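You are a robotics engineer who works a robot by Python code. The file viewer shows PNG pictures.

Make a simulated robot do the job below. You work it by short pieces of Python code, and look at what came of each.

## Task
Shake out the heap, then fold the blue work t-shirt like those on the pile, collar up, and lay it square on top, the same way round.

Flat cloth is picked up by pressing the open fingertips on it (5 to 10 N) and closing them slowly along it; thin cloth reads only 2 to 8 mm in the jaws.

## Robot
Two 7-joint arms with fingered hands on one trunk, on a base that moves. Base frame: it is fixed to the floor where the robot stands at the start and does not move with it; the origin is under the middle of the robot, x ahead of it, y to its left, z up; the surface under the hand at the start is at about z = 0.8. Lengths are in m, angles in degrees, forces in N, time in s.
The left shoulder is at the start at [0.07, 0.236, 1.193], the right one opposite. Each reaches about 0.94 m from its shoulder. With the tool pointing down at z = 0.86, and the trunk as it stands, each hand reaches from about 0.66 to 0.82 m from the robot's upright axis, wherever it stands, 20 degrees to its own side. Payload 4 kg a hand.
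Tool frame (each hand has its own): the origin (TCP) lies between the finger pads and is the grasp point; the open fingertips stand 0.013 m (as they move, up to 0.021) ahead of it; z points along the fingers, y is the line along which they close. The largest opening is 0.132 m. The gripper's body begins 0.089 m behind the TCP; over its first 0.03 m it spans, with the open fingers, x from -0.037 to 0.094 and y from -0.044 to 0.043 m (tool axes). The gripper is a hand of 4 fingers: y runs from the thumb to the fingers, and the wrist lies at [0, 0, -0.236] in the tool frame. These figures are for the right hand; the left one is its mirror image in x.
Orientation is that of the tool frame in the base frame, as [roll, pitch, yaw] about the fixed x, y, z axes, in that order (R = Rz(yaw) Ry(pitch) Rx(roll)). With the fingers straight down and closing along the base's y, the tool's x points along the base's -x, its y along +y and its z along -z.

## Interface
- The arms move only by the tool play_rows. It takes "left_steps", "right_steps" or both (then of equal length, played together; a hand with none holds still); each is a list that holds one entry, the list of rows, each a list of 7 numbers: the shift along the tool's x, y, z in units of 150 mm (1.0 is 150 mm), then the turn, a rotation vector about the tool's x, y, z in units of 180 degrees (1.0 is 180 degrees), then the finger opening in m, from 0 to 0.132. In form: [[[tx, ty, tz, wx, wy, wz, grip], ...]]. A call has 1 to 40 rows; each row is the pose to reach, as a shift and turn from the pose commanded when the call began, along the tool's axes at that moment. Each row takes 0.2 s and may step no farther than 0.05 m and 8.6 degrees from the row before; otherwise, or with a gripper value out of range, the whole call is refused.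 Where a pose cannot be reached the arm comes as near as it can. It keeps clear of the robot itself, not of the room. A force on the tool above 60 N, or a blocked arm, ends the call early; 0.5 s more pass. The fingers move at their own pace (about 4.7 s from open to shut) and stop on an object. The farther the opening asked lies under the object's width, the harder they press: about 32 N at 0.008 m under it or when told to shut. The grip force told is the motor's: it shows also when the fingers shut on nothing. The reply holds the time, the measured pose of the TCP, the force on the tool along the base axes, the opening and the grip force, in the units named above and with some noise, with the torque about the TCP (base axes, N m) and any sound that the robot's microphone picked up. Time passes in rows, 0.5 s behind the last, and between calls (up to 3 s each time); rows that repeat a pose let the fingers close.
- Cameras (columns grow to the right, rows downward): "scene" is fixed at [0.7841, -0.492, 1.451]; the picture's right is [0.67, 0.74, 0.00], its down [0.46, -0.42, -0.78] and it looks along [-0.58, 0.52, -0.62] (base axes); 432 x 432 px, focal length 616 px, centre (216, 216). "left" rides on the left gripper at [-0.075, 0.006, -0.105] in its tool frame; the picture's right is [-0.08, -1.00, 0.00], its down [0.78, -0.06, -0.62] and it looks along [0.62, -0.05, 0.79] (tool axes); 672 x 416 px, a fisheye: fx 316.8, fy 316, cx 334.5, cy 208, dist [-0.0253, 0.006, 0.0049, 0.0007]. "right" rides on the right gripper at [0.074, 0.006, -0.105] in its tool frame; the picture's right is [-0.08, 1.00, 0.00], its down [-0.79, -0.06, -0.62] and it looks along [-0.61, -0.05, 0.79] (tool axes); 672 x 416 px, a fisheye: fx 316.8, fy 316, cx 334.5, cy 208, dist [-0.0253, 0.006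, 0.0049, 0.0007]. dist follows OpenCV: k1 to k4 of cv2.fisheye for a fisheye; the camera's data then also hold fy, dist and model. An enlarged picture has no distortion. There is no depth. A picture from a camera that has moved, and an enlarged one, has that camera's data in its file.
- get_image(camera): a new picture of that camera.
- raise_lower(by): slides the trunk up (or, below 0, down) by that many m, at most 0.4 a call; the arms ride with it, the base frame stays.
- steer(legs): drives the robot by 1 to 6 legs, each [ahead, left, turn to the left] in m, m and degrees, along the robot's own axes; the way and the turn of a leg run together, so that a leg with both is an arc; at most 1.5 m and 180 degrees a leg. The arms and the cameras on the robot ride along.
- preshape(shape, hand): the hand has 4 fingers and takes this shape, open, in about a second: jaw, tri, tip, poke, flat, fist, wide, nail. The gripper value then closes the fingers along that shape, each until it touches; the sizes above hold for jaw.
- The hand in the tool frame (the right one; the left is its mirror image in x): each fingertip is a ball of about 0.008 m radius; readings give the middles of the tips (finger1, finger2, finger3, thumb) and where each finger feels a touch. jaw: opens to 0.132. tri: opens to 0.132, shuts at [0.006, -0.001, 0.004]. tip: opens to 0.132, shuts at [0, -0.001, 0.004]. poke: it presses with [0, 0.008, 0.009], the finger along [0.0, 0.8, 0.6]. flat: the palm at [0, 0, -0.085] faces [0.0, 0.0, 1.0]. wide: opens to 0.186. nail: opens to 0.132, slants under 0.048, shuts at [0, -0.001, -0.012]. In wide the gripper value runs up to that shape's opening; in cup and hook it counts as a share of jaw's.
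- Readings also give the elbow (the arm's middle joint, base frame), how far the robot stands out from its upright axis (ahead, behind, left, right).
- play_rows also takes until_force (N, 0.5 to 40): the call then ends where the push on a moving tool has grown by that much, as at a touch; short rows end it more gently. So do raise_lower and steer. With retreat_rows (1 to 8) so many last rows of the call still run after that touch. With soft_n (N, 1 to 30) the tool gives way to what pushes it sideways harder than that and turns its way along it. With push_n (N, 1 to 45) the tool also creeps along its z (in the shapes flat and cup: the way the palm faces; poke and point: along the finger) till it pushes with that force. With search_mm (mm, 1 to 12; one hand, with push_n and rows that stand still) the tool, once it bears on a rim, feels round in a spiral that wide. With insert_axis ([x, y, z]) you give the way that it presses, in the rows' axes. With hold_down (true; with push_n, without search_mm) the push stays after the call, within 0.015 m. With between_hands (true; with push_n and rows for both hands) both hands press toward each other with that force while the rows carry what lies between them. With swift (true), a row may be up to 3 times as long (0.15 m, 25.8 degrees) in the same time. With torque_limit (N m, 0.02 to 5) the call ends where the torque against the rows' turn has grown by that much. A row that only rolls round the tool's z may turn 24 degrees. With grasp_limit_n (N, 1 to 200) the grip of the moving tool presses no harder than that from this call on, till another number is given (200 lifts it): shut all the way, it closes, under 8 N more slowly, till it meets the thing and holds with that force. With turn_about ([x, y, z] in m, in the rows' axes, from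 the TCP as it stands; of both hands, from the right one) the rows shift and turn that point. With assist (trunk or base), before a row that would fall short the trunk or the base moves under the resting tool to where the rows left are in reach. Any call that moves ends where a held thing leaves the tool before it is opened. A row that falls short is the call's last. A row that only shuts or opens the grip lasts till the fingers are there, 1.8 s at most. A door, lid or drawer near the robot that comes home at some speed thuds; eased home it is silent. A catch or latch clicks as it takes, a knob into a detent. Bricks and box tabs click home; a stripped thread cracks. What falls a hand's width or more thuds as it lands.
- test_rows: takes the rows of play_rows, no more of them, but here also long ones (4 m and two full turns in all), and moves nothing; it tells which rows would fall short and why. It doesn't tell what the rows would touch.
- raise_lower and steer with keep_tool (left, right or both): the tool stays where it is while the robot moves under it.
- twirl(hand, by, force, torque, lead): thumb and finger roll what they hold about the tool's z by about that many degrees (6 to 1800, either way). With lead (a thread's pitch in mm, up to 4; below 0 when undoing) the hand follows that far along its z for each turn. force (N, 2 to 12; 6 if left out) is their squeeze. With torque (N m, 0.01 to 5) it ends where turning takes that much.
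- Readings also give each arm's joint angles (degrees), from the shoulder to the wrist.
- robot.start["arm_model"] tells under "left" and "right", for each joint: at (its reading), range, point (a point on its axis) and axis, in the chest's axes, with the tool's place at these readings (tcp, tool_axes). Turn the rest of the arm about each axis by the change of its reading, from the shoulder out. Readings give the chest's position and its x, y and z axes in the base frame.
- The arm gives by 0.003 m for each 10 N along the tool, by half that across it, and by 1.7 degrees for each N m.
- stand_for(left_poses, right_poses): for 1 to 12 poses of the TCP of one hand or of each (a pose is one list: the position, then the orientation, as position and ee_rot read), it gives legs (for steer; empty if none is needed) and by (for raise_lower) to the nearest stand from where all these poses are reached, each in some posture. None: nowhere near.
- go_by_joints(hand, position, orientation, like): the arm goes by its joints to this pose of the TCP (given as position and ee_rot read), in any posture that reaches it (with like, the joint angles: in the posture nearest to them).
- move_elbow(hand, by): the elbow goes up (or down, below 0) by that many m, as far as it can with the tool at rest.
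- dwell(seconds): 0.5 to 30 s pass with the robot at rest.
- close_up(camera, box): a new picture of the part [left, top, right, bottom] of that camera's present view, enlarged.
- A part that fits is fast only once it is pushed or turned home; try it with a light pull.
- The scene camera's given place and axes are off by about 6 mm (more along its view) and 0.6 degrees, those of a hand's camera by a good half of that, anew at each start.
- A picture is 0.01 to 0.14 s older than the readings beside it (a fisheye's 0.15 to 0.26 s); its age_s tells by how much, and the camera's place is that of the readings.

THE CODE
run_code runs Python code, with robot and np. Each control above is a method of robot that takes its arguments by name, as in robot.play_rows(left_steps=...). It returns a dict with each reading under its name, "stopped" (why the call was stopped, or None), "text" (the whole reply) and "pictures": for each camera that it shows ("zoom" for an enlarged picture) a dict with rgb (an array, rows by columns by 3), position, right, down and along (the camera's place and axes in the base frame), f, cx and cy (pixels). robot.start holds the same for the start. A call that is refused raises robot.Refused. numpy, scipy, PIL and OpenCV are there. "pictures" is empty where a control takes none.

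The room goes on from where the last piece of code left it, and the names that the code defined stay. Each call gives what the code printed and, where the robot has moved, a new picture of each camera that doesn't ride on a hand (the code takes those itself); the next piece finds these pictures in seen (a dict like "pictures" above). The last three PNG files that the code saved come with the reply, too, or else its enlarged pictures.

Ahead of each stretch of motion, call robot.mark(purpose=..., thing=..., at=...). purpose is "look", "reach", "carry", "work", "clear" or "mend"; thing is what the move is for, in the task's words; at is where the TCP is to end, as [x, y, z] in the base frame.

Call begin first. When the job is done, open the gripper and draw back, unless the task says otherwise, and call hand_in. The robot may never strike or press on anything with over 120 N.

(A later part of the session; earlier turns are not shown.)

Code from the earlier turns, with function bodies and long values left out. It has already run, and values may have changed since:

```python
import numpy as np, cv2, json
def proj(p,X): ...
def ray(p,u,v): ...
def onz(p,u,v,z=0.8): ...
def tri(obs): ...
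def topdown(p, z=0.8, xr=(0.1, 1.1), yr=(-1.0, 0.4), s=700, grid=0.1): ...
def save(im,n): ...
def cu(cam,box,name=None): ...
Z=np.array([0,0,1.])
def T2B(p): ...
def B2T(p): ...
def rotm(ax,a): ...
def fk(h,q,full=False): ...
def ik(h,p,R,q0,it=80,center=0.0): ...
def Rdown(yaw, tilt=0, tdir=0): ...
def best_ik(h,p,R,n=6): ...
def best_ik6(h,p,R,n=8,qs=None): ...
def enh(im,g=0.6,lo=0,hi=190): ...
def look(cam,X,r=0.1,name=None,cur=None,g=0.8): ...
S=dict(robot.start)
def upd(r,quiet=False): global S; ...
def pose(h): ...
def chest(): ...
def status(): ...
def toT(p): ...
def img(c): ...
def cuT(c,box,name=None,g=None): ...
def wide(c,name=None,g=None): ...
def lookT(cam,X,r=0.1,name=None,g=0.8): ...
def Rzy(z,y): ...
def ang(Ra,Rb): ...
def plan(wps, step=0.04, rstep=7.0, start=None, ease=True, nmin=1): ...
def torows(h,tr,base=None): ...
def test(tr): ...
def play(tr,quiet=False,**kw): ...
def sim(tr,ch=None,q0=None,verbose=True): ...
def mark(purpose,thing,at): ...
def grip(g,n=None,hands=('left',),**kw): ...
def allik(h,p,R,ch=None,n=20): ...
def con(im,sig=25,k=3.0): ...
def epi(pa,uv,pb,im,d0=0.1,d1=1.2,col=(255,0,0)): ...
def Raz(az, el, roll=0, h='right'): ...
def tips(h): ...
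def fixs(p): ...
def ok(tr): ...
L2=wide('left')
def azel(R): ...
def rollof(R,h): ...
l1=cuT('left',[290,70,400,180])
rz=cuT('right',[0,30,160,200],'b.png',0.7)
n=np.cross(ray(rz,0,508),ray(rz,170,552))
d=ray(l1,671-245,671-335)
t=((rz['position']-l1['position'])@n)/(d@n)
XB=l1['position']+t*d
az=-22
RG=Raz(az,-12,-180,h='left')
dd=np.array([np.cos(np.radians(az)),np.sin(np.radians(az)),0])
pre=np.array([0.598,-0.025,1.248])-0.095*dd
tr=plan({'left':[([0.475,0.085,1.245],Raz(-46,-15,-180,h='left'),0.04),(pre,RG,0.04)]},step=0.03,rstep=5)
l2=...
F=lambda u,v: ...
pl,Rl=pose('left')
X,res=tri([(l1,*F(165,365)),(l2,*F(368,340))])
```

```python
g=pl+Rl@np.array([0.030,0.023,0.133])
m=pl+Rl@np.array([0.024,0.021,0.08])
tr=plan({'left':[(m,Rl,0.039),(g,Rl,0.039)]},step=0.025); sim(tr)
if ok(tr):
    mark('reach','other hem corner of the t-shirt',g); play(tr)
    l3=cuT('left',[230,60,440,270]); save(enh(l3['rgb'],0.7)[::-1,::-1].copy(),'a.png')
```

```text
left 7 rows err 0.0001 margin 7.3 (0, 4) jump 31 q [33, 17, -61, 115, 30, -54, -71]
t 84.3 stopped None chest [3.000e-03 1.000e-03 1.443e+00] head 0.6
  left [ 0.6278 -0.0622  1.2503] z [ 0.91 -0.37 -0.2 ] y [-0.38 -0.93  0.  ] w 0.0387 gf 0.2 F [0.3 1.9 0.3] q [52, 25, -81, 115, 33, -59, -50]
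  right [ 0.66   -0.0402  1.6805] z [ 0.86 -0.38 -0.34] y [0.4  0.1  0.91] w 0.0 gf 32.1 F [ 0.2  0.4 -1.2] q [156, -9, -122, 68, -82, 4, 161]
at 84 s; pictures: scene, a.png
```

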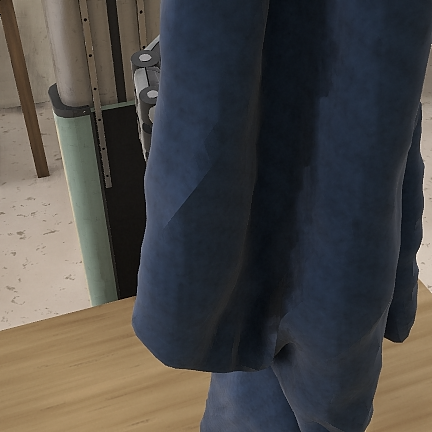

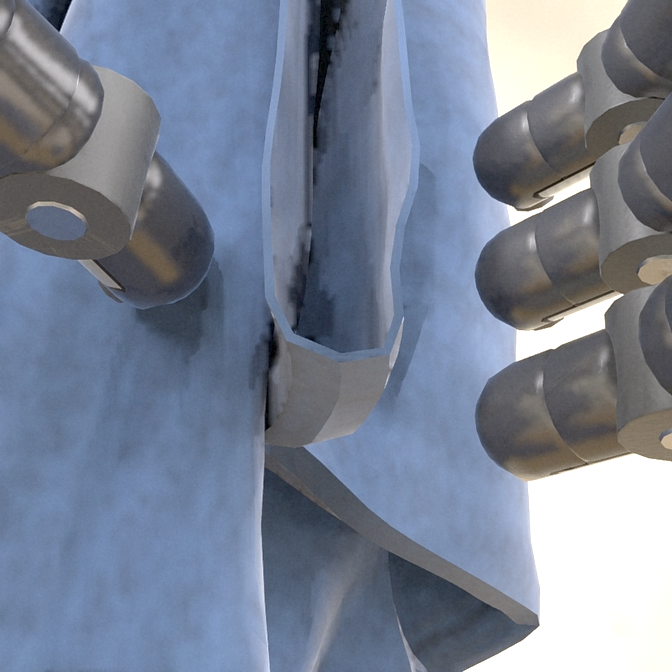

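```python
p3,R3=pose('left')
for nm,a_,b_ in [('Bl',(375,318),(285,342)),('Br',(424,329),(390,352)),('kink',(433,225),(418,175))]:
    X,res=tri([(l2,*F(*a_)),(l3,*F(*b_))]); print(nm,X.round(4),np.round(res,4),(R3.T@(X-p3)).round(4))
a2=np.arccos(ray(l2,*F(375,318))@ray(l2,*F(424,329))); a3=np.arccos(ray(l3,*F(285,342))@ray(l3,*F(390,352)))
d2=np.linalg.norm(np.array([0.616,-0.048,1.232])-l2['position']); d3=d2*a2/a3
print(d2,d3,R3.T@(l3['position']+d3*ray(l3,*F(338,355))-p3))
```

```text
Bl [ 0.6836 -0.0709  1.2491] [0.001 0.001] [ 0.0101 -0.013   0.054 ]
Br [ 0.6671 -0.0845  1.2453] [0.0029 0.0029] [0.0043 0.0058 0.0449]
kink [ 0.6599 -0.0843  1.2796] [0.0037 0.0037] [0.0365 0.0084 0.0313]
0.241472725196519 0.1171712323608264 [-0.01984416  0.00071125 -0.00088035]
at 84 s; pictures: none, as the robot has not moved
```

```python
tr={'left':[(p3+R3@np.array(d),R3,0.026) for d in [(0,0.004,0.0),(0,0.008,0.002),(0,0.011,0.007),(0,0.012,0.013)]]}
play(tr)
l4=cuT('left',[230,60,440,270]); save(enh(l4['rgb'],0.7)[::-1,::-1].copy(),'a.png')
```

```text
t 87.1 stopped None chest [0.003 0.    1.443] head 0.6
  left [ 0.6346 -0.0783  1.2479] z [ 0.91 -0.37 -0.2 ] y [-0.38 -0.93  0.  ] w 0.0273 gf 0.1 F [0.4 1.9 0.4] q [52, 22, -81, 112, 33, -58, -50]
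  right [ 0.6603 -0.0404  1.6804] z [ 0.86 -0.38 -0.34] y [0.4  0.1  0.91] w 0.0 gf 31.9 F [ 0.3  0.4 -1.4] q [156, -9, -122, 68, -82, 4, 161]
at 87 s; pictures: scene, a.png
```

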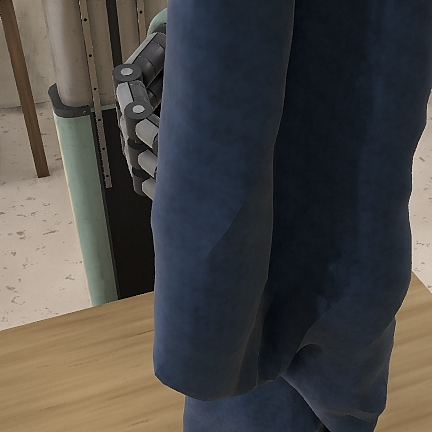

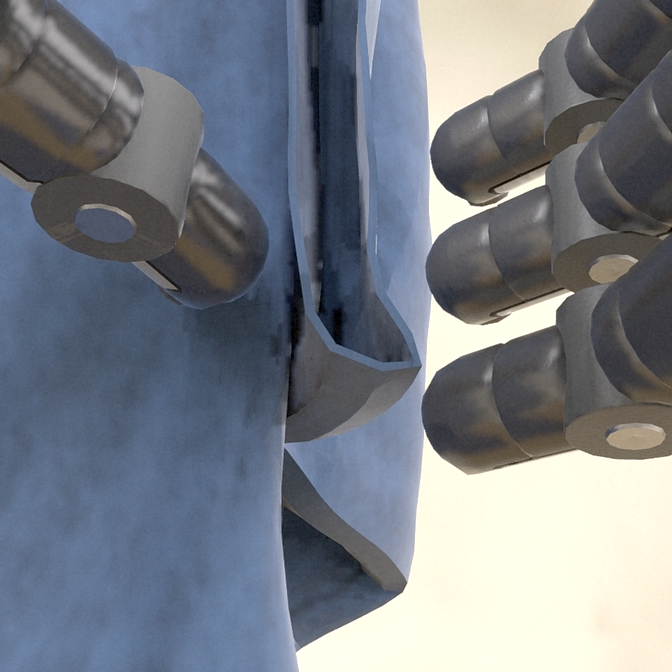

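```python
r=grip(0.0,n=1,hands=('left',)); print(S['left_fingertips'])
l5=cuT('left',[230,60,440,270]); save(enh(l5['rgb'],0.7)[::-1,::-1].copy(),'a.png')
```

```text
t 91.3 stopped None chest [0.003 0.    1.443] head 0.6
  left [ 0.6346 -0.0783  1.2477] z [ 0.91 -0.37 -0.2 ] y [-0.38 -0.93  0.  ] w 0.0 gf 31.8 F [0.3 1.8 1.6] q [52, 22, -81, 112, 33, -58, -50]
  right [ 0.6602 -0.0404  1.6801] z [ 0.86 -0.38 -0.34] y [0.4  0.1  0.91] w 0.0 gf 31.5 F [ 0.   0.4 -2.4] q [156, -9, -122, 68, -82, 4, 161]
[[-0.0225, -0.0111, -0.0029], [0.0, 0.015, 0.0083], [0.0227, -0.0083, -0.0008], [0.0, 0.0031, -0.0009]]
at 91 s; pictures: scene, a.png
```

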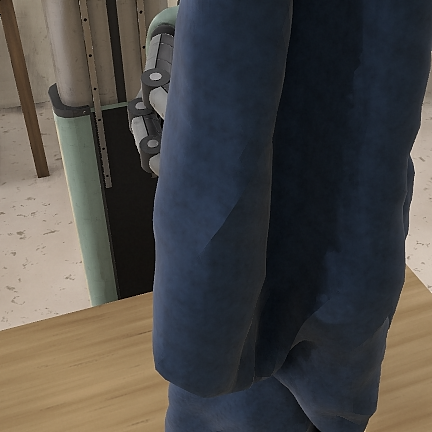

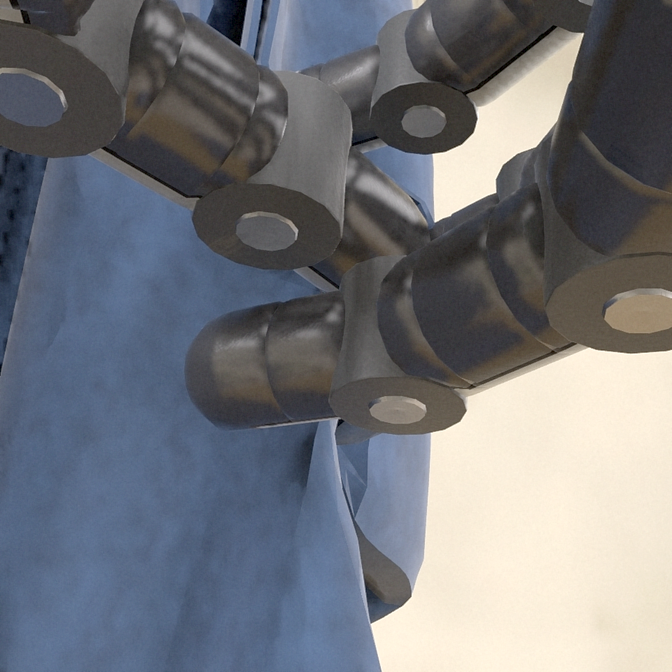

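```python
wps={'left':[([0.60,0.06,1.38],Raz(-40,-22,-180,h='left'),0),([0.56,0.16,1.53],Raz(-58,-32,-180,h='left'),0),([0.54,0.205,1.63],Raz(-68,-38,-180,h='left'),0)],
     'right':[([0.62,-0.12,1.68],Raz(10,-25,-135),0),([0.57,-0.17,1.66],Raz(45,-32,-165),0),([0.54,-0.195,1.63],Raz(68,-38,-180),0)]}
tr=plan(wps,step=0.035,rstep=6.5); sim(tr)
print([round(float(np.linalg.norm(a_[0]-b_[0])),3) for a_,b_ in zip(tr['left'],tr['right'])])
if ok(tr):
    mark('work','blue work t-shirt',[0.54,0.205,1.63]); play(tr)
```

```text
left 24 rows err 0.0001 margin 13.9 (23, 5) jump 18 q [145, 51, -102, 82, -70, 55, -9]
right 24 rows err 0.0028 margin 0.6 (0, 5) jump 8 q [145, 53, -100, 84, -71, 54, -8]
[0.426, 0.411, 0.397, 0.385, 0.375, 0.366, 0.36, 0.354, 0.35, 0.347, 0.345, 0.343, 0.342, 0.343, 0.344, 0.346, 0.35, 0.355, 0.361, 0.368, 0.376, 0.384, 0.395, 0.4]
t 99.3 stopped None chest [0.002 0.    1.444] head 0.6
  left [0.5394 0.2029 1.6305] z [ 0.3  -0.72 -0.62] y [-0.92 -0.38 -0.  ] w 0.0 gf 32.3 F [ 0.   0.8 -0.5] q [134, 50, -83, 79, -84, 47, -15]
  right [ 0.539  -0.1942  1.6309] z [ 0.3   0.73 -0.62] y [-0.92  0.38 -0.  ] w 0.0 gf 32.0 F [ 0.   0.4 -0.8] q [153, 53, -112, 87, -60, 57, -1]
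at 99 s; pictures: scene
```

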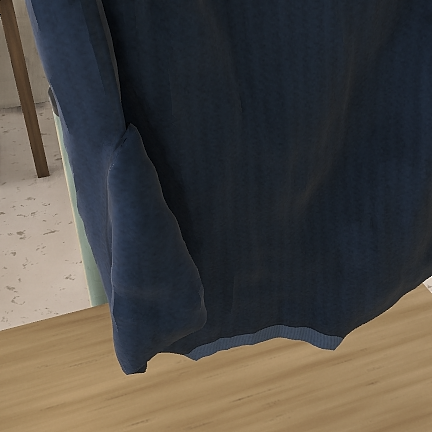

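```python
R1=wide('right'); L1=wide('left'); save(np.hstack([enh(L1['rgb'],0.8)[::-1,::-1],enh(R1['rgb'],0.8)[::-1,::-1]]),'a.png')
s1=fixs(img('scene')); save(cv2.resize(enh(s1['rgb'],0.6),None,fx=1.5,fy=1.5,interpolation=cv2.INTER_CUBIC),'c.png')
```

```text
at 101 s; pictures: a.png, c.png
```

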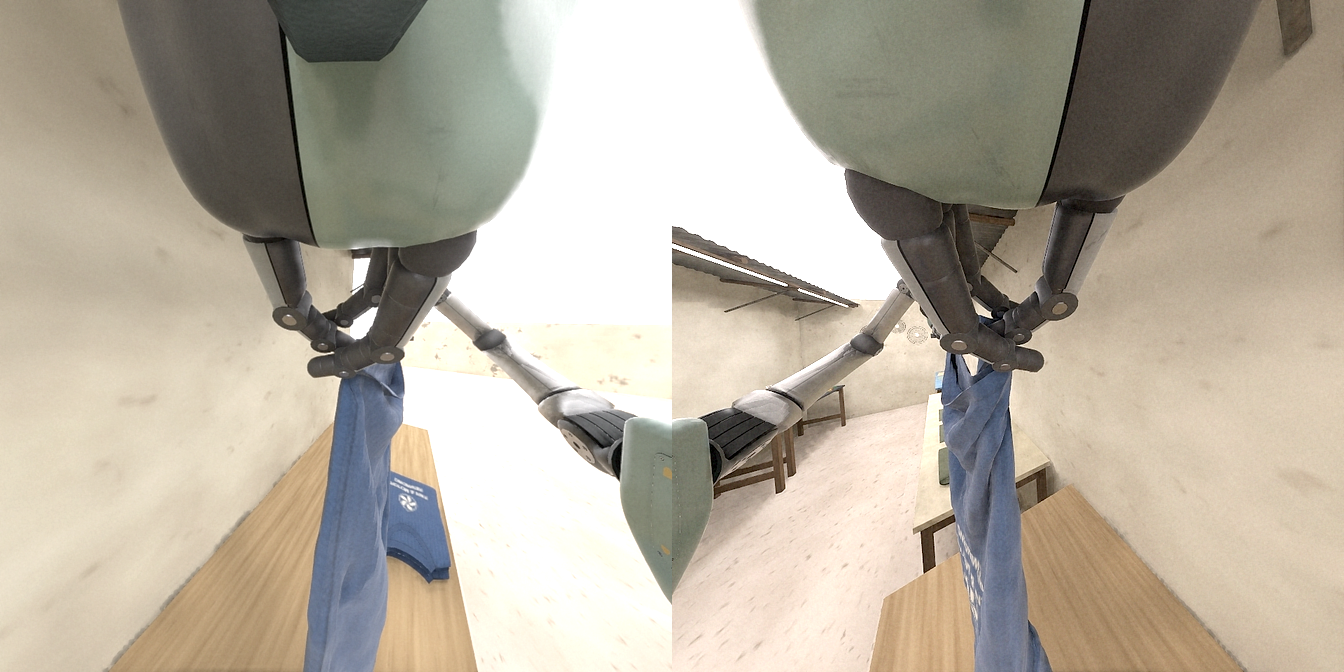

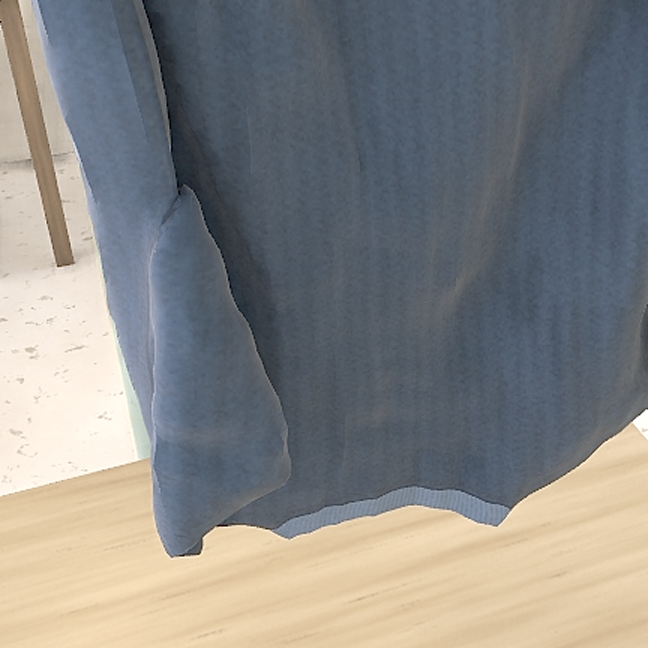

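```python
a=cuT('left',[200,0,460,220]); b=cuT('right',[210,0,470,220])
save(np.hstack([enh(a['rgb'],0.7)[::-1,::-1],enh(b['rgb'],0.7)[::-1,::-1]]),'a.png')
a=cuT('left',[230,120,440,330]); b=cuT('right',[230,120,440,330])
save(np.hstack([enh(a['rgb'],0.7)[::-1,::-1],enh(b['rgb'],0.7)[::-1,::-1]]),'b.png')
print(S['left_fingertips'],S['right_fingertips'])
```

```text
[[-0.0231, -0.0133, -0.0024], [-0.0006, 0.0181, 0.0099], [0.0223, -0.0148, -0.0029], [-0.0001, 0.0069, 0.0001]] [[0.0226, -0.0141, -0.0036], [0.001, 0.0206, 0.0103], [-0.0232, -0.0143, -0.0025], [0.0, 0.0113, -0.0035]]
at 103 s; pictures: a.png, b.png
```

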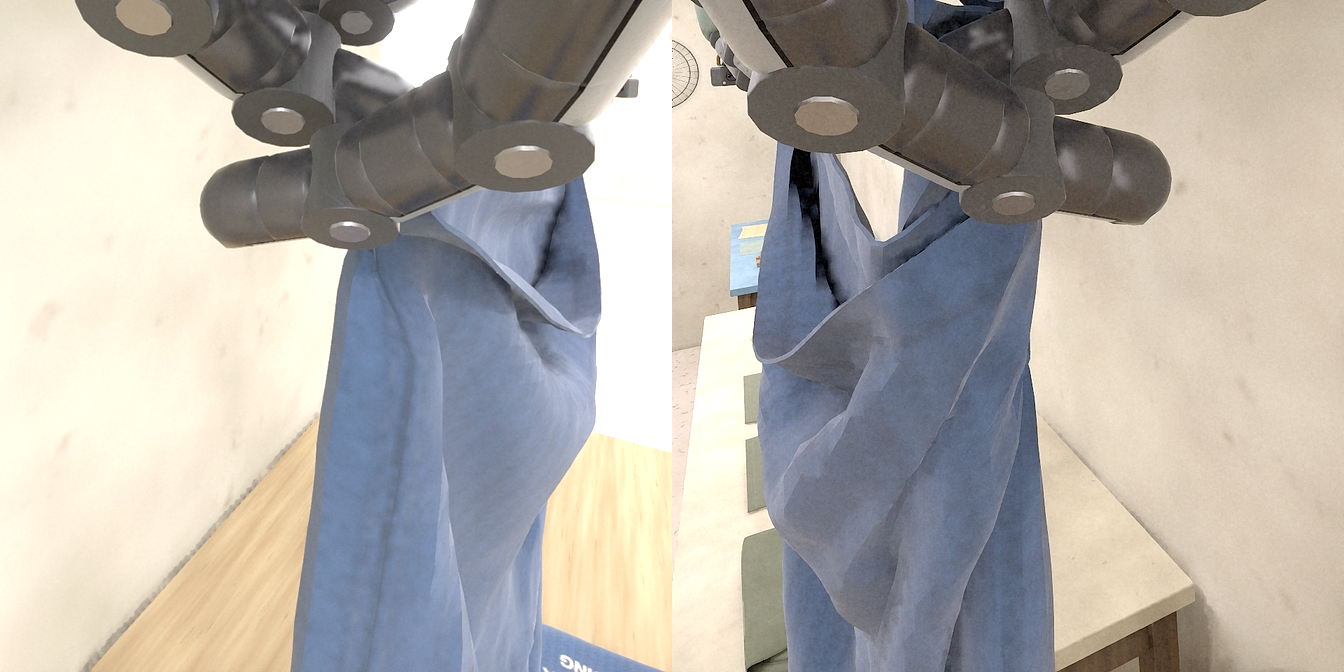

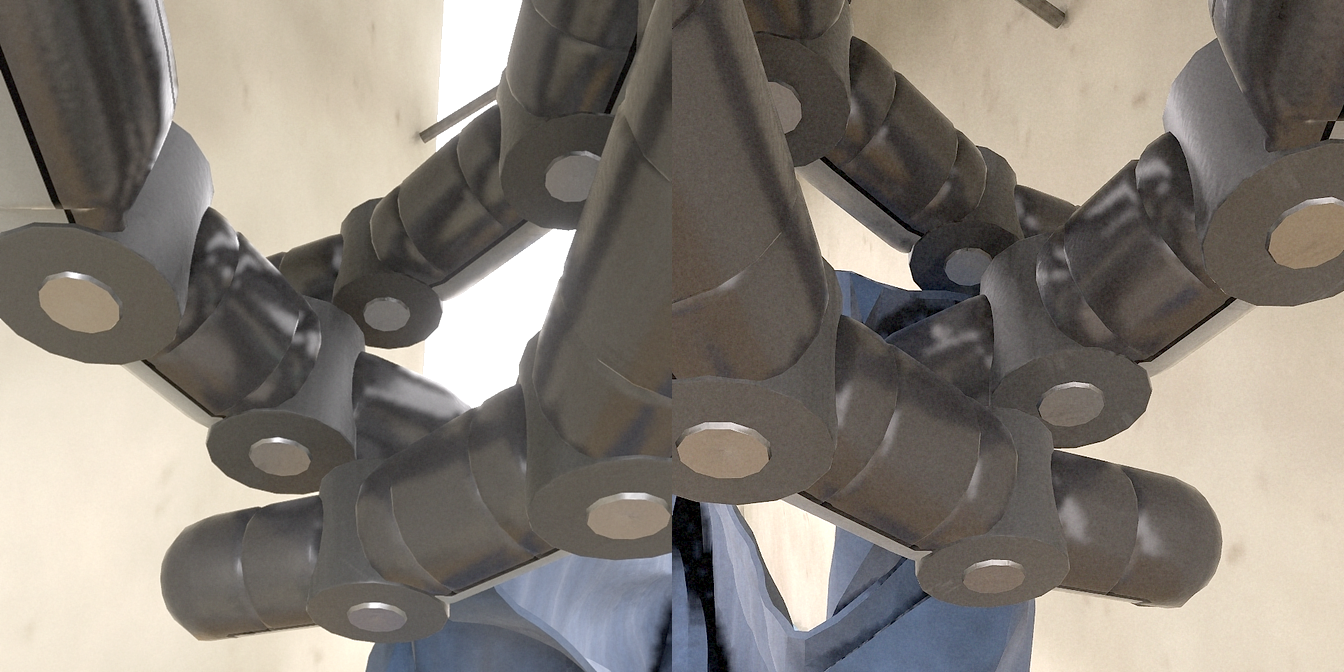

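```python
def pair(u,vc,z,D,az,el,g=0.0):
    return ([u,vc+D/2,z],Raz(-az,el,-180,h='left'),g),([u,vc-D/2,z],Raz(az,el,-180),g)
def both(L): 
    return {'left':[x[0] for x in L],'right':[x[1] for x in L]}
tr=plan(both([pair(0.57,0,1.64,0.442,60,-32)]),step=0.015,rstep=4)
for h in tr:
    p,R,g=tr[h][-1]
    tr[h]+= [(p+np.array([du,0,dz]),R,0.0) for du,dz in [(0.03,-0.11),(0.03,-0.11),(0,0),(0,0),(0.03,-0.11),(0.03,-0.11),(0,0),(0,0)]]
sim(tr)
if ok(tr):
    mark('work','blue work t-shirt',[0.57,0.221,1.64]); play(tr,swift=True)
    R1=wide('right'); L1=wide('left'); save(np.hstack([enh(L1['rgb'],0.8)[::-1,::-1],enh(R1['rgb'],0.8)[::-1,::-1]]),'a.png')
    print(S['left_fingertips'],S['right_fingertips'])
```

```text
left 12 rows err 0.0001 margin 13.8 (0, 5) jump 17 q [138, 55, -92, 83, -68, 45, -3]
right 12 rows err 0.0001 margin 13.7 (0, 5) jump 18 q [139, 57, -93, 84, -69, 45, -3]
t 106.2 stopped None chest [0.003 0.    1.444] head 0.6
  left [0.569  0.222  1.6395] z [ 0.42 -0.74 -0.52] y [-0.87 -0.5   0.  ] w 0.0 gf 32.3 F [ 0.1  0.9 -0.2] q [135, 56, -86, 83, -71, 44, -4]
  right [ 0.5703 -0.2205  1.6394] z [ 0.42  0.74 -0.53] y [-0.87  0.5   0.  ] w 0.0 gf 31.7 F [ 0.2  0.9 -1. ] q [150, 57, -109, 87, -57, 50, 4]
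[[-0.0229, -0.014, -0.0028], [0.0002, 0.0182, 0.0101], [0.0223, -0.0148, -0.0029], [-0.0002, 0.0124, -0.0041]] [[0.0226, -0.0141, -0.0036], [0.001, 0.0206, 0.0103], [-0.0232, -0.0143, -0.0025], [0.0, 0.0113, -0.0035]]
at 106 s; pictures: scene, a.png
```

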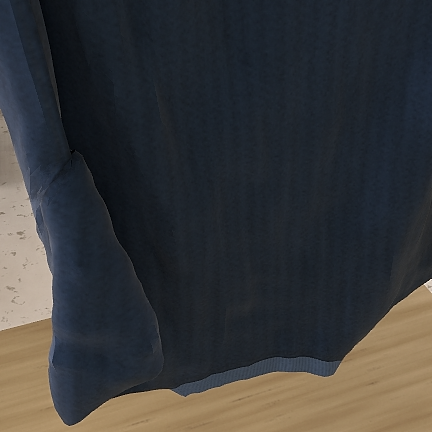

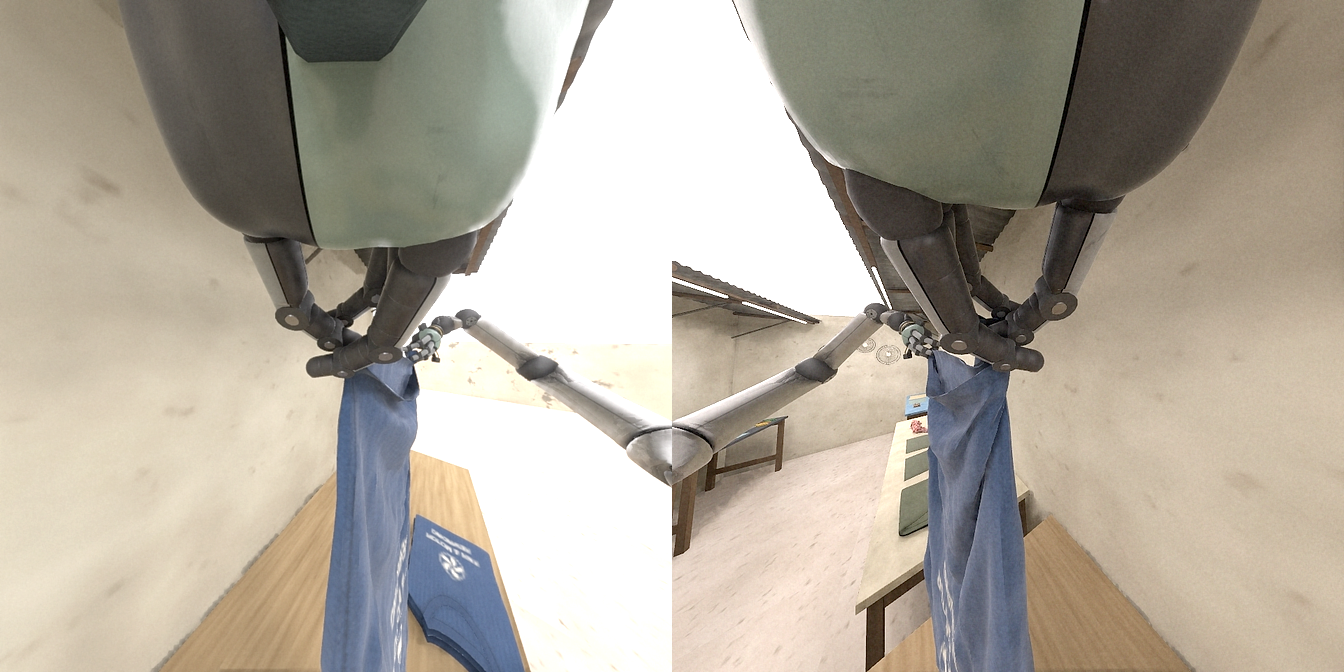

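```python
a=cuT('left',[120,60,330,270]); b=cuT('right',[340,60,550,270])
save(np.hstack([enh(a['rgb'],0.7)[::-1,::-1],enh(b['rgb'],0.7)[::-1,::-1]]),'a.png')
s1=fixs(img('scene'))
for nm,uv in [('neck R',(186,395)),('neck L',(330,376)),('sleeve low',(68,425)),('armpit',(72,152))]:
    d=ray(s1,*uv); print(nm,[(s1['position']+d*(u-s1['position'][0])/d[0]).round(3).tolist() for u in (0.56,0.58,0.60)])
# plan of the lay
cp,cR=chest(); ch1=(cp+np.array([0.20,-0.04,0]),cR)
st={h:(pose(h)[0]+np.array([0.20,-0.04,0]),pose(h)[1]) for h in ('left','right')}
D=0.45; vc=-0.04
L1_=[pair(0.93,vc,1.60,D,42,-24),pair(1.03,vc,1.52,D,32,-20)]
tr1=plan(both(L1_),start=st); q=sim(tr1,ch1)
st2={h:tr1[h][-1] for h in tr1}
L2_=[pair(0.98,vc,1.42,D,36,-22),pair(0.80,vc,1.24,D,48,-32),pair(0.60,vc,1.06,D,55,-45)]
tr2=plan(both(L2_),start=st2); q=sim(tr2,ch1,q)
for back in (0.14,0.18):
  for az,el in [(55,-62),(70,-70),(40,-58)]:
    ch2=(ch1[0]-np.array([back,0,0]),cR); st3={h:(tr2[h][-1][0]-np.array([back,0,0]),tr2[h][-1][1]) for h in tr2}
    tr3=plan(both([pair(0.33,vc,0.825,D,az,el)]),start=st3); print(back,az,el); sim(tr3,ch2,q)
```

```text
neck R [[0.56, -0.088, 0.938], [0.58, -0.093, 0.967], [0.6, -0.099, 0.996]]
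neck L [[0.56, 0.077, 0.889], [0.58, 0.062, 0.921], [0.6, 0.047, 0.954]]
sleeve low [[0.56, -0.201, 0.949], [0.58, -0.2, 0.978], [0.6, -0.199, 1.007]]
armpit [[0.56, -0.156, 1.232], [0.58, -0.157, 1.245], [0.6, -0.159, 1.257]]
left 9 rows err 0.0001 margin 17.7 (0, 5) jump 6 q [102, 43, -74, 68, -46, 6, -3]
right 9 rows err 0.0001 margin 17.6 (0, 5) jump 16 q [102, 45, -74, 69, -46, 5, -3]
left 17 rows err 0.0 margin 11.9 (16, 4) jump 6 q [27, 88, -64, 132, -20, -6, -31]
right 17 rows err 0.0 margin 11.4 (16, 4) jump 6 q [25, 90, -64, 133, -17, -5, -31]
0.14 55 -62
left 8 rows err 0.0 margin 12.4 (0, 4) jump 5 q [2, 67, -69, 114, -9, -23, -55]
right 8 rows err 0.0 margin 11.9 (0, 4) jump 5 q [1, 68, -69, 114, -6, -22, -54]
0.14 70 -70
left 8 rows err 0.0 margin 12.6 (0, 4) jump 4 q [9, 64, -66, 113, -29, -28, -58]
right 8 rows err 0.0 margin 12.0 (0, 4) jump 4 q [8, 65, -66, 114, -27, -27, -57]
0.14 40 -58
left 8 rows err 0.0 margin 12.1 (0, 4) jump 6 q [-3, 66, -72, 114, 9, -25, -51]
right 8 rows err 0.0 margin 11.6 (0, 4) jump 6 q [-4, 67, -72, 114, 11, -25, -51]
0.18 55 -62
left 8 rows err 0.0 margin 12.8 (0, 4) jump 4 q [6, 65, -66, 110, -16, -22, -51]
right 8 rows err 0.0 margin 12.2 (0, 4) jump 4 q [5, 66, -67, 111, -13, -22, -51]
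0.18 70 -70
left 8 rows err 0.0 margin 13.0 (0, 4) jump 4 q [15, 61, -66, 109, -35, -26, -55]
right 8 rows err 0.0 margin 12.4 (0, 4) jump 4 q [13, 63, -66, 110, -33, -25, -55]
0.18 40 -58
left 8 rows err 0.0 margin 12.5 (0, 4) jump 5 q [1, 64, -69, 112, 2, -25, -47]
right 8 rows err 0.0 margin 11.9 (0, 4) jump 5 q [0, 65, -70, 112, 4, -25, -46]
at 109 s; pictures: a.png
```

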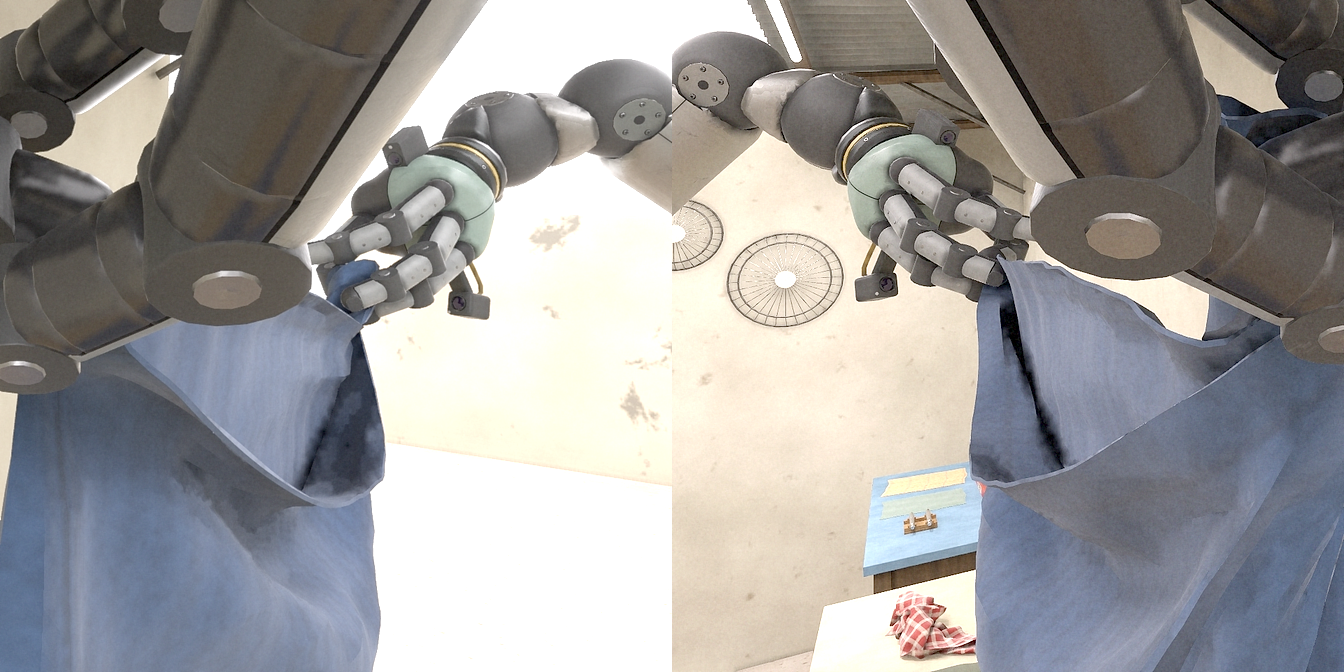

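```python
mark('carry','blue work t-shirt',[0.77,0.18,1.64])
r=upd(robot.steer(legs=[[0.20,-0.04,-0.6]]))
D=0.452; vc=-0.04
Lw=[pair(0.93,vc,1.61,D,42,-24),pair(1.03,vc,1.535,D,32,-20),pair(0.99,vc,1.43,D,36,-22),pair(0.80,vc,1.24,D,48,-32),pair(0.61,vc,1.06,D,55,-45)]
tr=plan(both(Lw),step=0.035); sim(tr)
print(ok(tr))
```

```text
t 111.2 stopped None chest [ 0.209 -0.039  1.444] head 0.0
  left [0.7777 0.1757 1.6394] z [ 0.42 -0.74 -0.52] y [-0.87 -0.49  0.  ] w 0.0 gf 32.3 F [0.1 0.5 0. ] q [135, 56, -86, 83, -71, 44, -4]
  right [ 0.7733 -0.2665  1.6398] z [ 0.43  0.73 -0.53] y [-0.86  0.51  0.  ] w 0.0 gf 31.6 F [-0.4  0.4 -1. ] q [150, 57, -109, 87, -57, 50, 4]
left 28 rows err 0.0001 margin 12.1 (27, 4) jump 6 q [25, 88, -63, 132, -19, -6, -30]
right 28 rows err 0.0001 margin 12.3 (27, 4) jump 16 q [25, 89, -63, 132, -19, -5, -30]
True
at 111 s; pictures: scene
```

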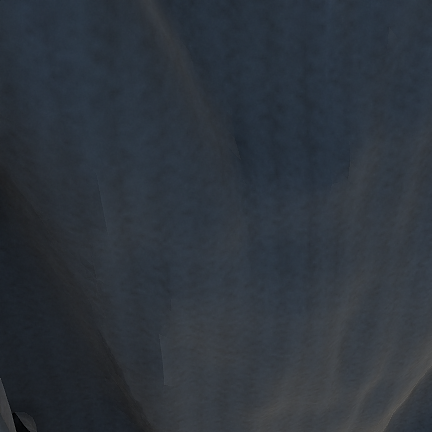

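```python
L1=wide('left'); im=enh(L1['rgb'],0.9).copy(); c=proj(L1,fixs(img('scene'))['position']); print(c)
cv2.circle(im,(int(c[0]),int(c[1])),25,(255,0,0),1); save(im[::-1,::-1].copy(),'a.png')
```

```text
[313.37944004 256.31126292]
at 115 s; pictures: a.png
```

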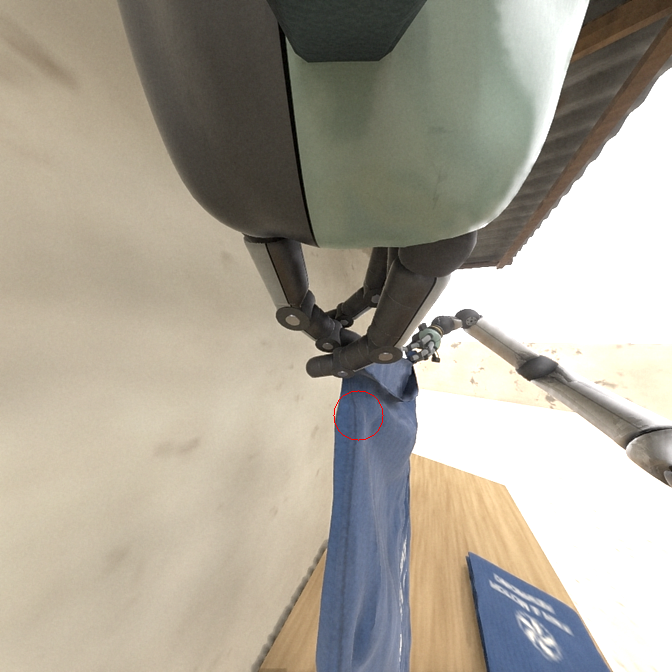

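```python
c=proj(L2,s1['position']); print(c); im=L2['rgb'].copy()
cv2.circle(im,(int(c[0]),int(c[1])),20,(255,0,0),1); save(im[::-1,::-1].copy(),'a.png')
```

```text
[374.76715063 338.72027127]
at 115 s; pictures: a.png
```

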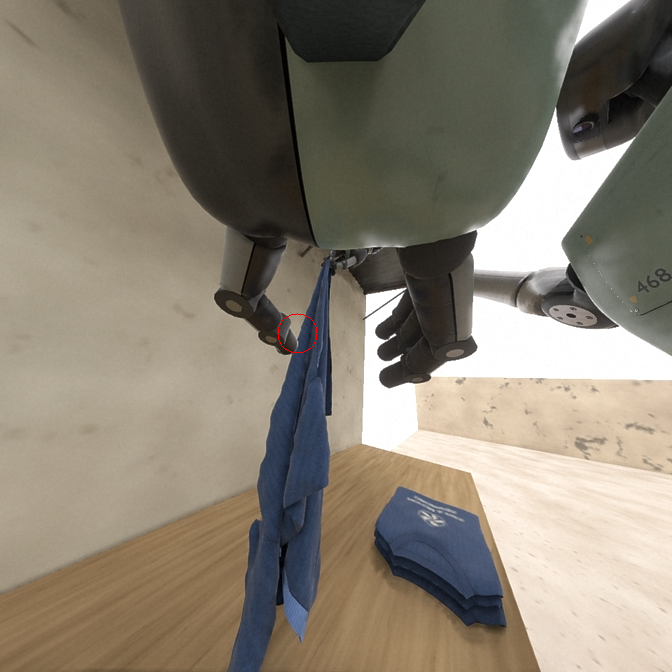

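```python
mark('work','blue work t-shirt',[0.61,0.186,1.06])
play(tr)
R1=wide('right'); L1=wide('left'); save(np.hstack([enh(L1['rgb'],0.9)[::-1,::-1],enh(R1['rgb'],0.9)[::-1,::-1]]),'a.png')
save(np.hstack([topdown(p_,xr=(0.25,1.2),yr=(-0.55,0.45),s=650) for p_ in (L1,R1)]),'b.png')
```

```text
t 121.4 stopped None chest [ 0.208 -0.039  1.444] head 0.0
  left [0.6118 0.1859 1.0598] z [ 0.41 -0.58 -0.71] y [-0.82 -0.58  0.  ] w 0.0 gf 2.9 F [0.3 1.  0.1] q [68, 88, -107, 132, -18, -6, -30]
  right [ 0.6117 -0.2663  1.0604] z [ 0.41  0.58 -0.7 ] y [-0.82  0.57 -0.  ] w 0.0 gf 32.3 F [ 0.3  0.6 -0.6] q [90, 88, -129, 132, -17, -5, -30]
at 122 s; pictures: scene, a.png, b.png
```

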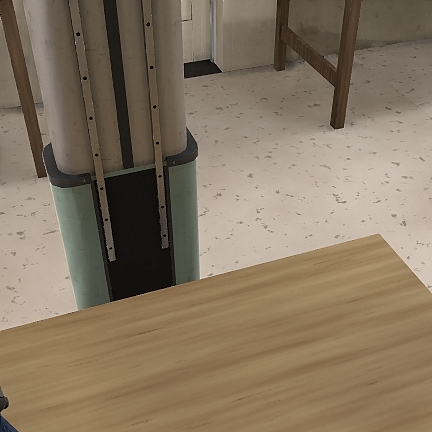

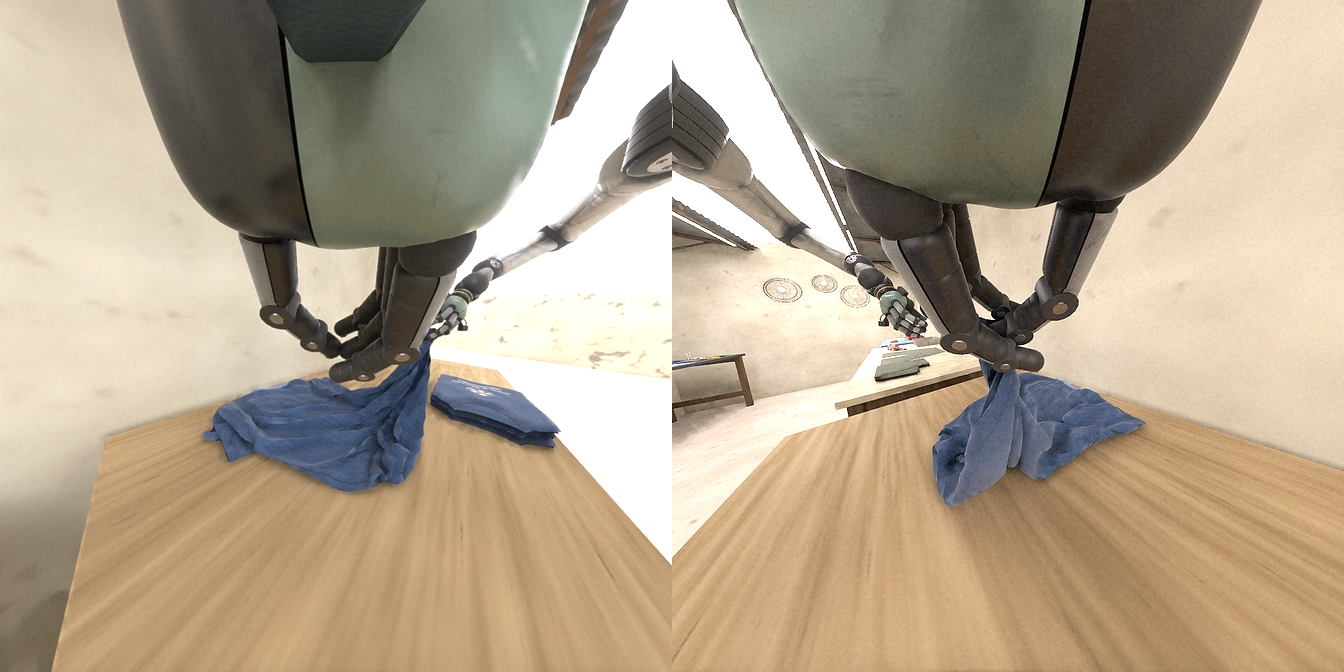

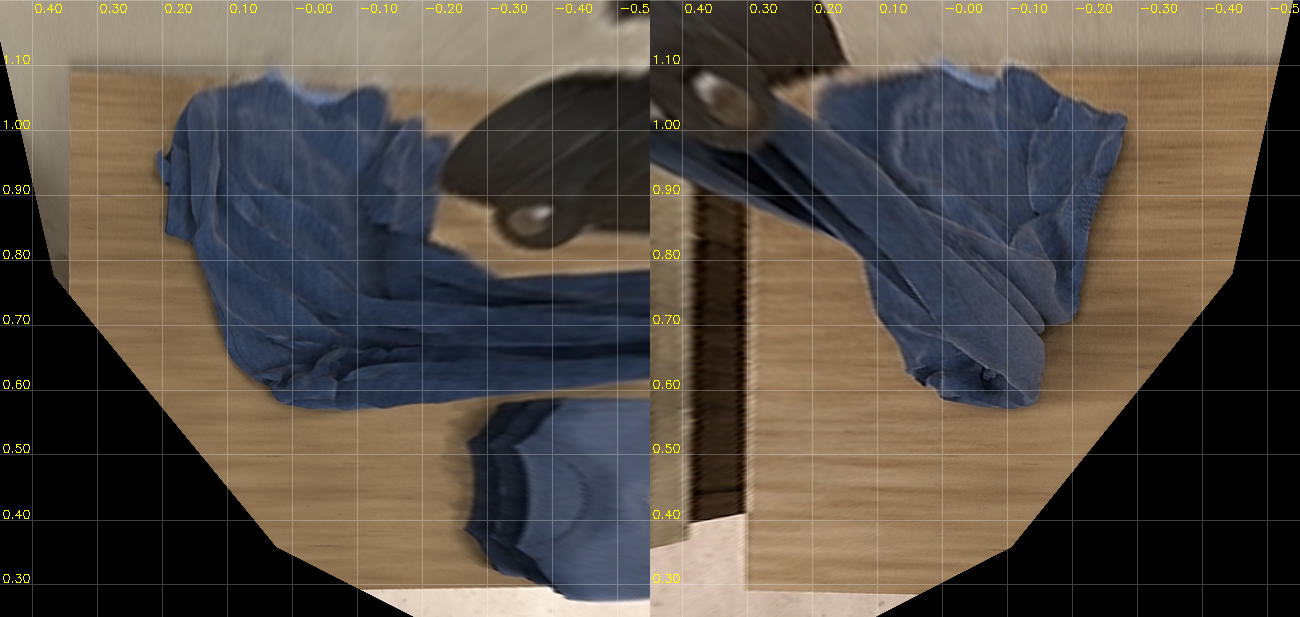

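```python
print(S['text'][:1500])
a=cuT('left',[130,0,350,200]); save(enh(a['rgb'],0.7)[::-1,::-1].copy(),'a.png')
b=cuT('right',[300,0,520,200]); save(enh(b['rgb'],0.7)[::-1,::-1].copy(),'b.png')
```

```text
time_s: 121.4
left_position: [0.6375, -0.049, 1.0598]
left_ee_rot: [179.9, -44.9, -76.1]
left_ft_force: [0.6, 0.8, 0.1]
left_ft_torque: [-0.09, 0.06, -0.09]
left_width: 0.0
left_grip_force: 2.9
left_shape: jaw
left_fingertips: [[-0.0228, -0.0012, 0.0028], [0.0006, 0.0102, 0.0079], [0.0232, -0.0017, 0.0025], [0.0001, -0.0019, 0.0026]]
left_joint angles: [68.5, 88.3, -106.6, 131.7, -17.7, -5.5, -29.8]
left_elbow: [0.486, 0.393, 1.4201]
right_position: [0.4732, -0.4703, 1.0604]
right_ee_rot: [-180.0, 45.2, -146.2]
right_ft_force: [0.5, 0.5, -0.6]
right_ft_torque: [0.0, 0.03, -0.07]
right_width: 0.0
right_grip_force: 32.3
right_shape: jaw
right_fingertips: [[0.0226, -0.0141, -0.0036], [0.001, 0.0206, 0.0103], [-0.0232, -0.0143, -0.0025], [-0.0001, 0.0108, -0.004]]
right_joint angles: [90.2, 88.5, -128.8, 131.5, -16.8, -4.7, -30.3]
right_elbow: [0.0629, -0.691, 1.423]
left joints allow a turn about the tool's z of: [140.0, -200.0]
right joints allow a turn about the tool's z of: [200.0, -140.0]
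trunk travel left (down, up): [-0.922, 0.018]
robot x, y, heading: [0.1774, -0.1118, -21.3]
stands out: [0.44, 0.29, 0.65, 0.65]
chest position: [0.1793, -0.1122, 1.4436]
chest axes: [[0.9318, -0.3631, -0.001], [0.3631, 0.9318, 0.0], [0.0009, -0.0004, 1.0]]
at 124 s; pictures: a.png, b.png
```

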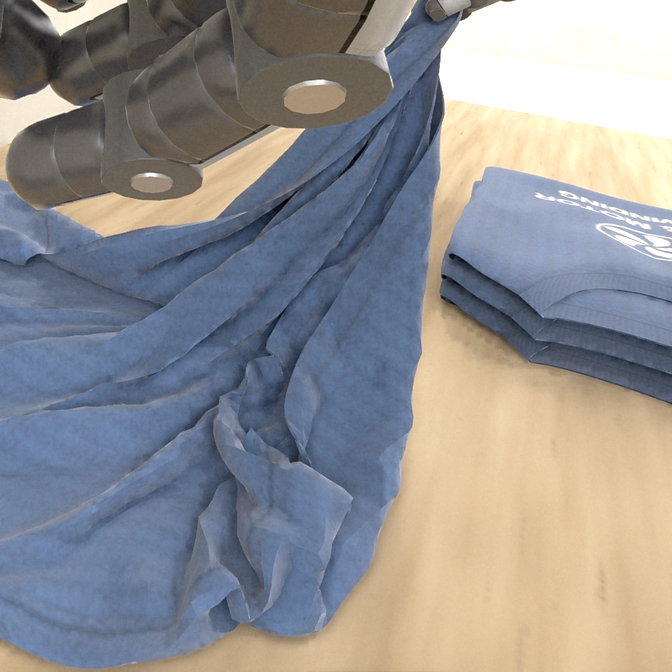

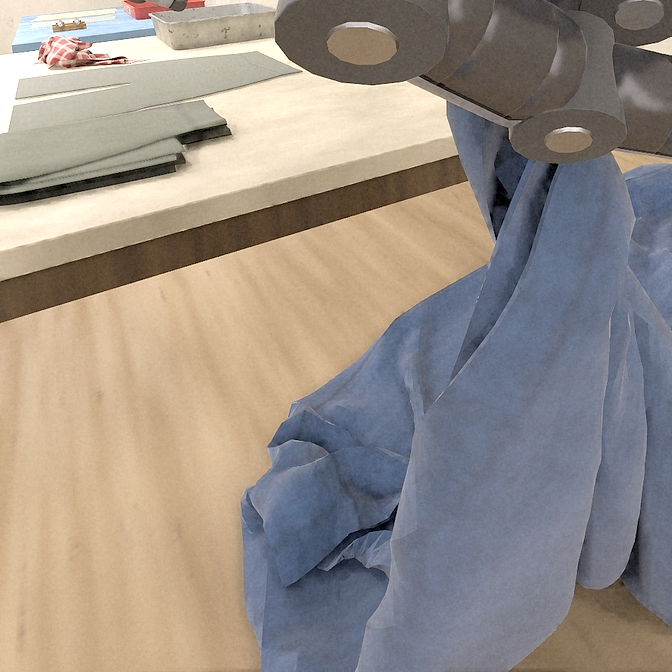

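```python
X,res=tri([(a,*F(352,498)),(b,*F(283,585))]); print(X,res)
a2=cuT('left',[205,0,290,85]); b2=cuT('right',[385,0,465,80])
save(np.hstack([enh(a2['rgb'],0.8)[::-1,::-1],con(a2['rgb'],k=2)[::-1,::-1]]),'a.png')
save(np.hstack([enh(b2['rgb'],0.8)[::-1,::-1],con(b2['rgb'],k=2)[::-1,::-1]]),'b.png')
save(np.hstack([enh(topdown(p_,z=0.825,xr=(0.52,0.76),yr=(-0.16,0.1),s=2500,grid=0.02),0.8) for p_ in (a,b)]),'c.png')
```

```text
[ 0.58703112 -0.06297159  0.79978371] [np.float64(0.001020695365296543), np.float64(0.0010206953652963445)]
at 126 s; pictures: a.png, b.png, c.png
```

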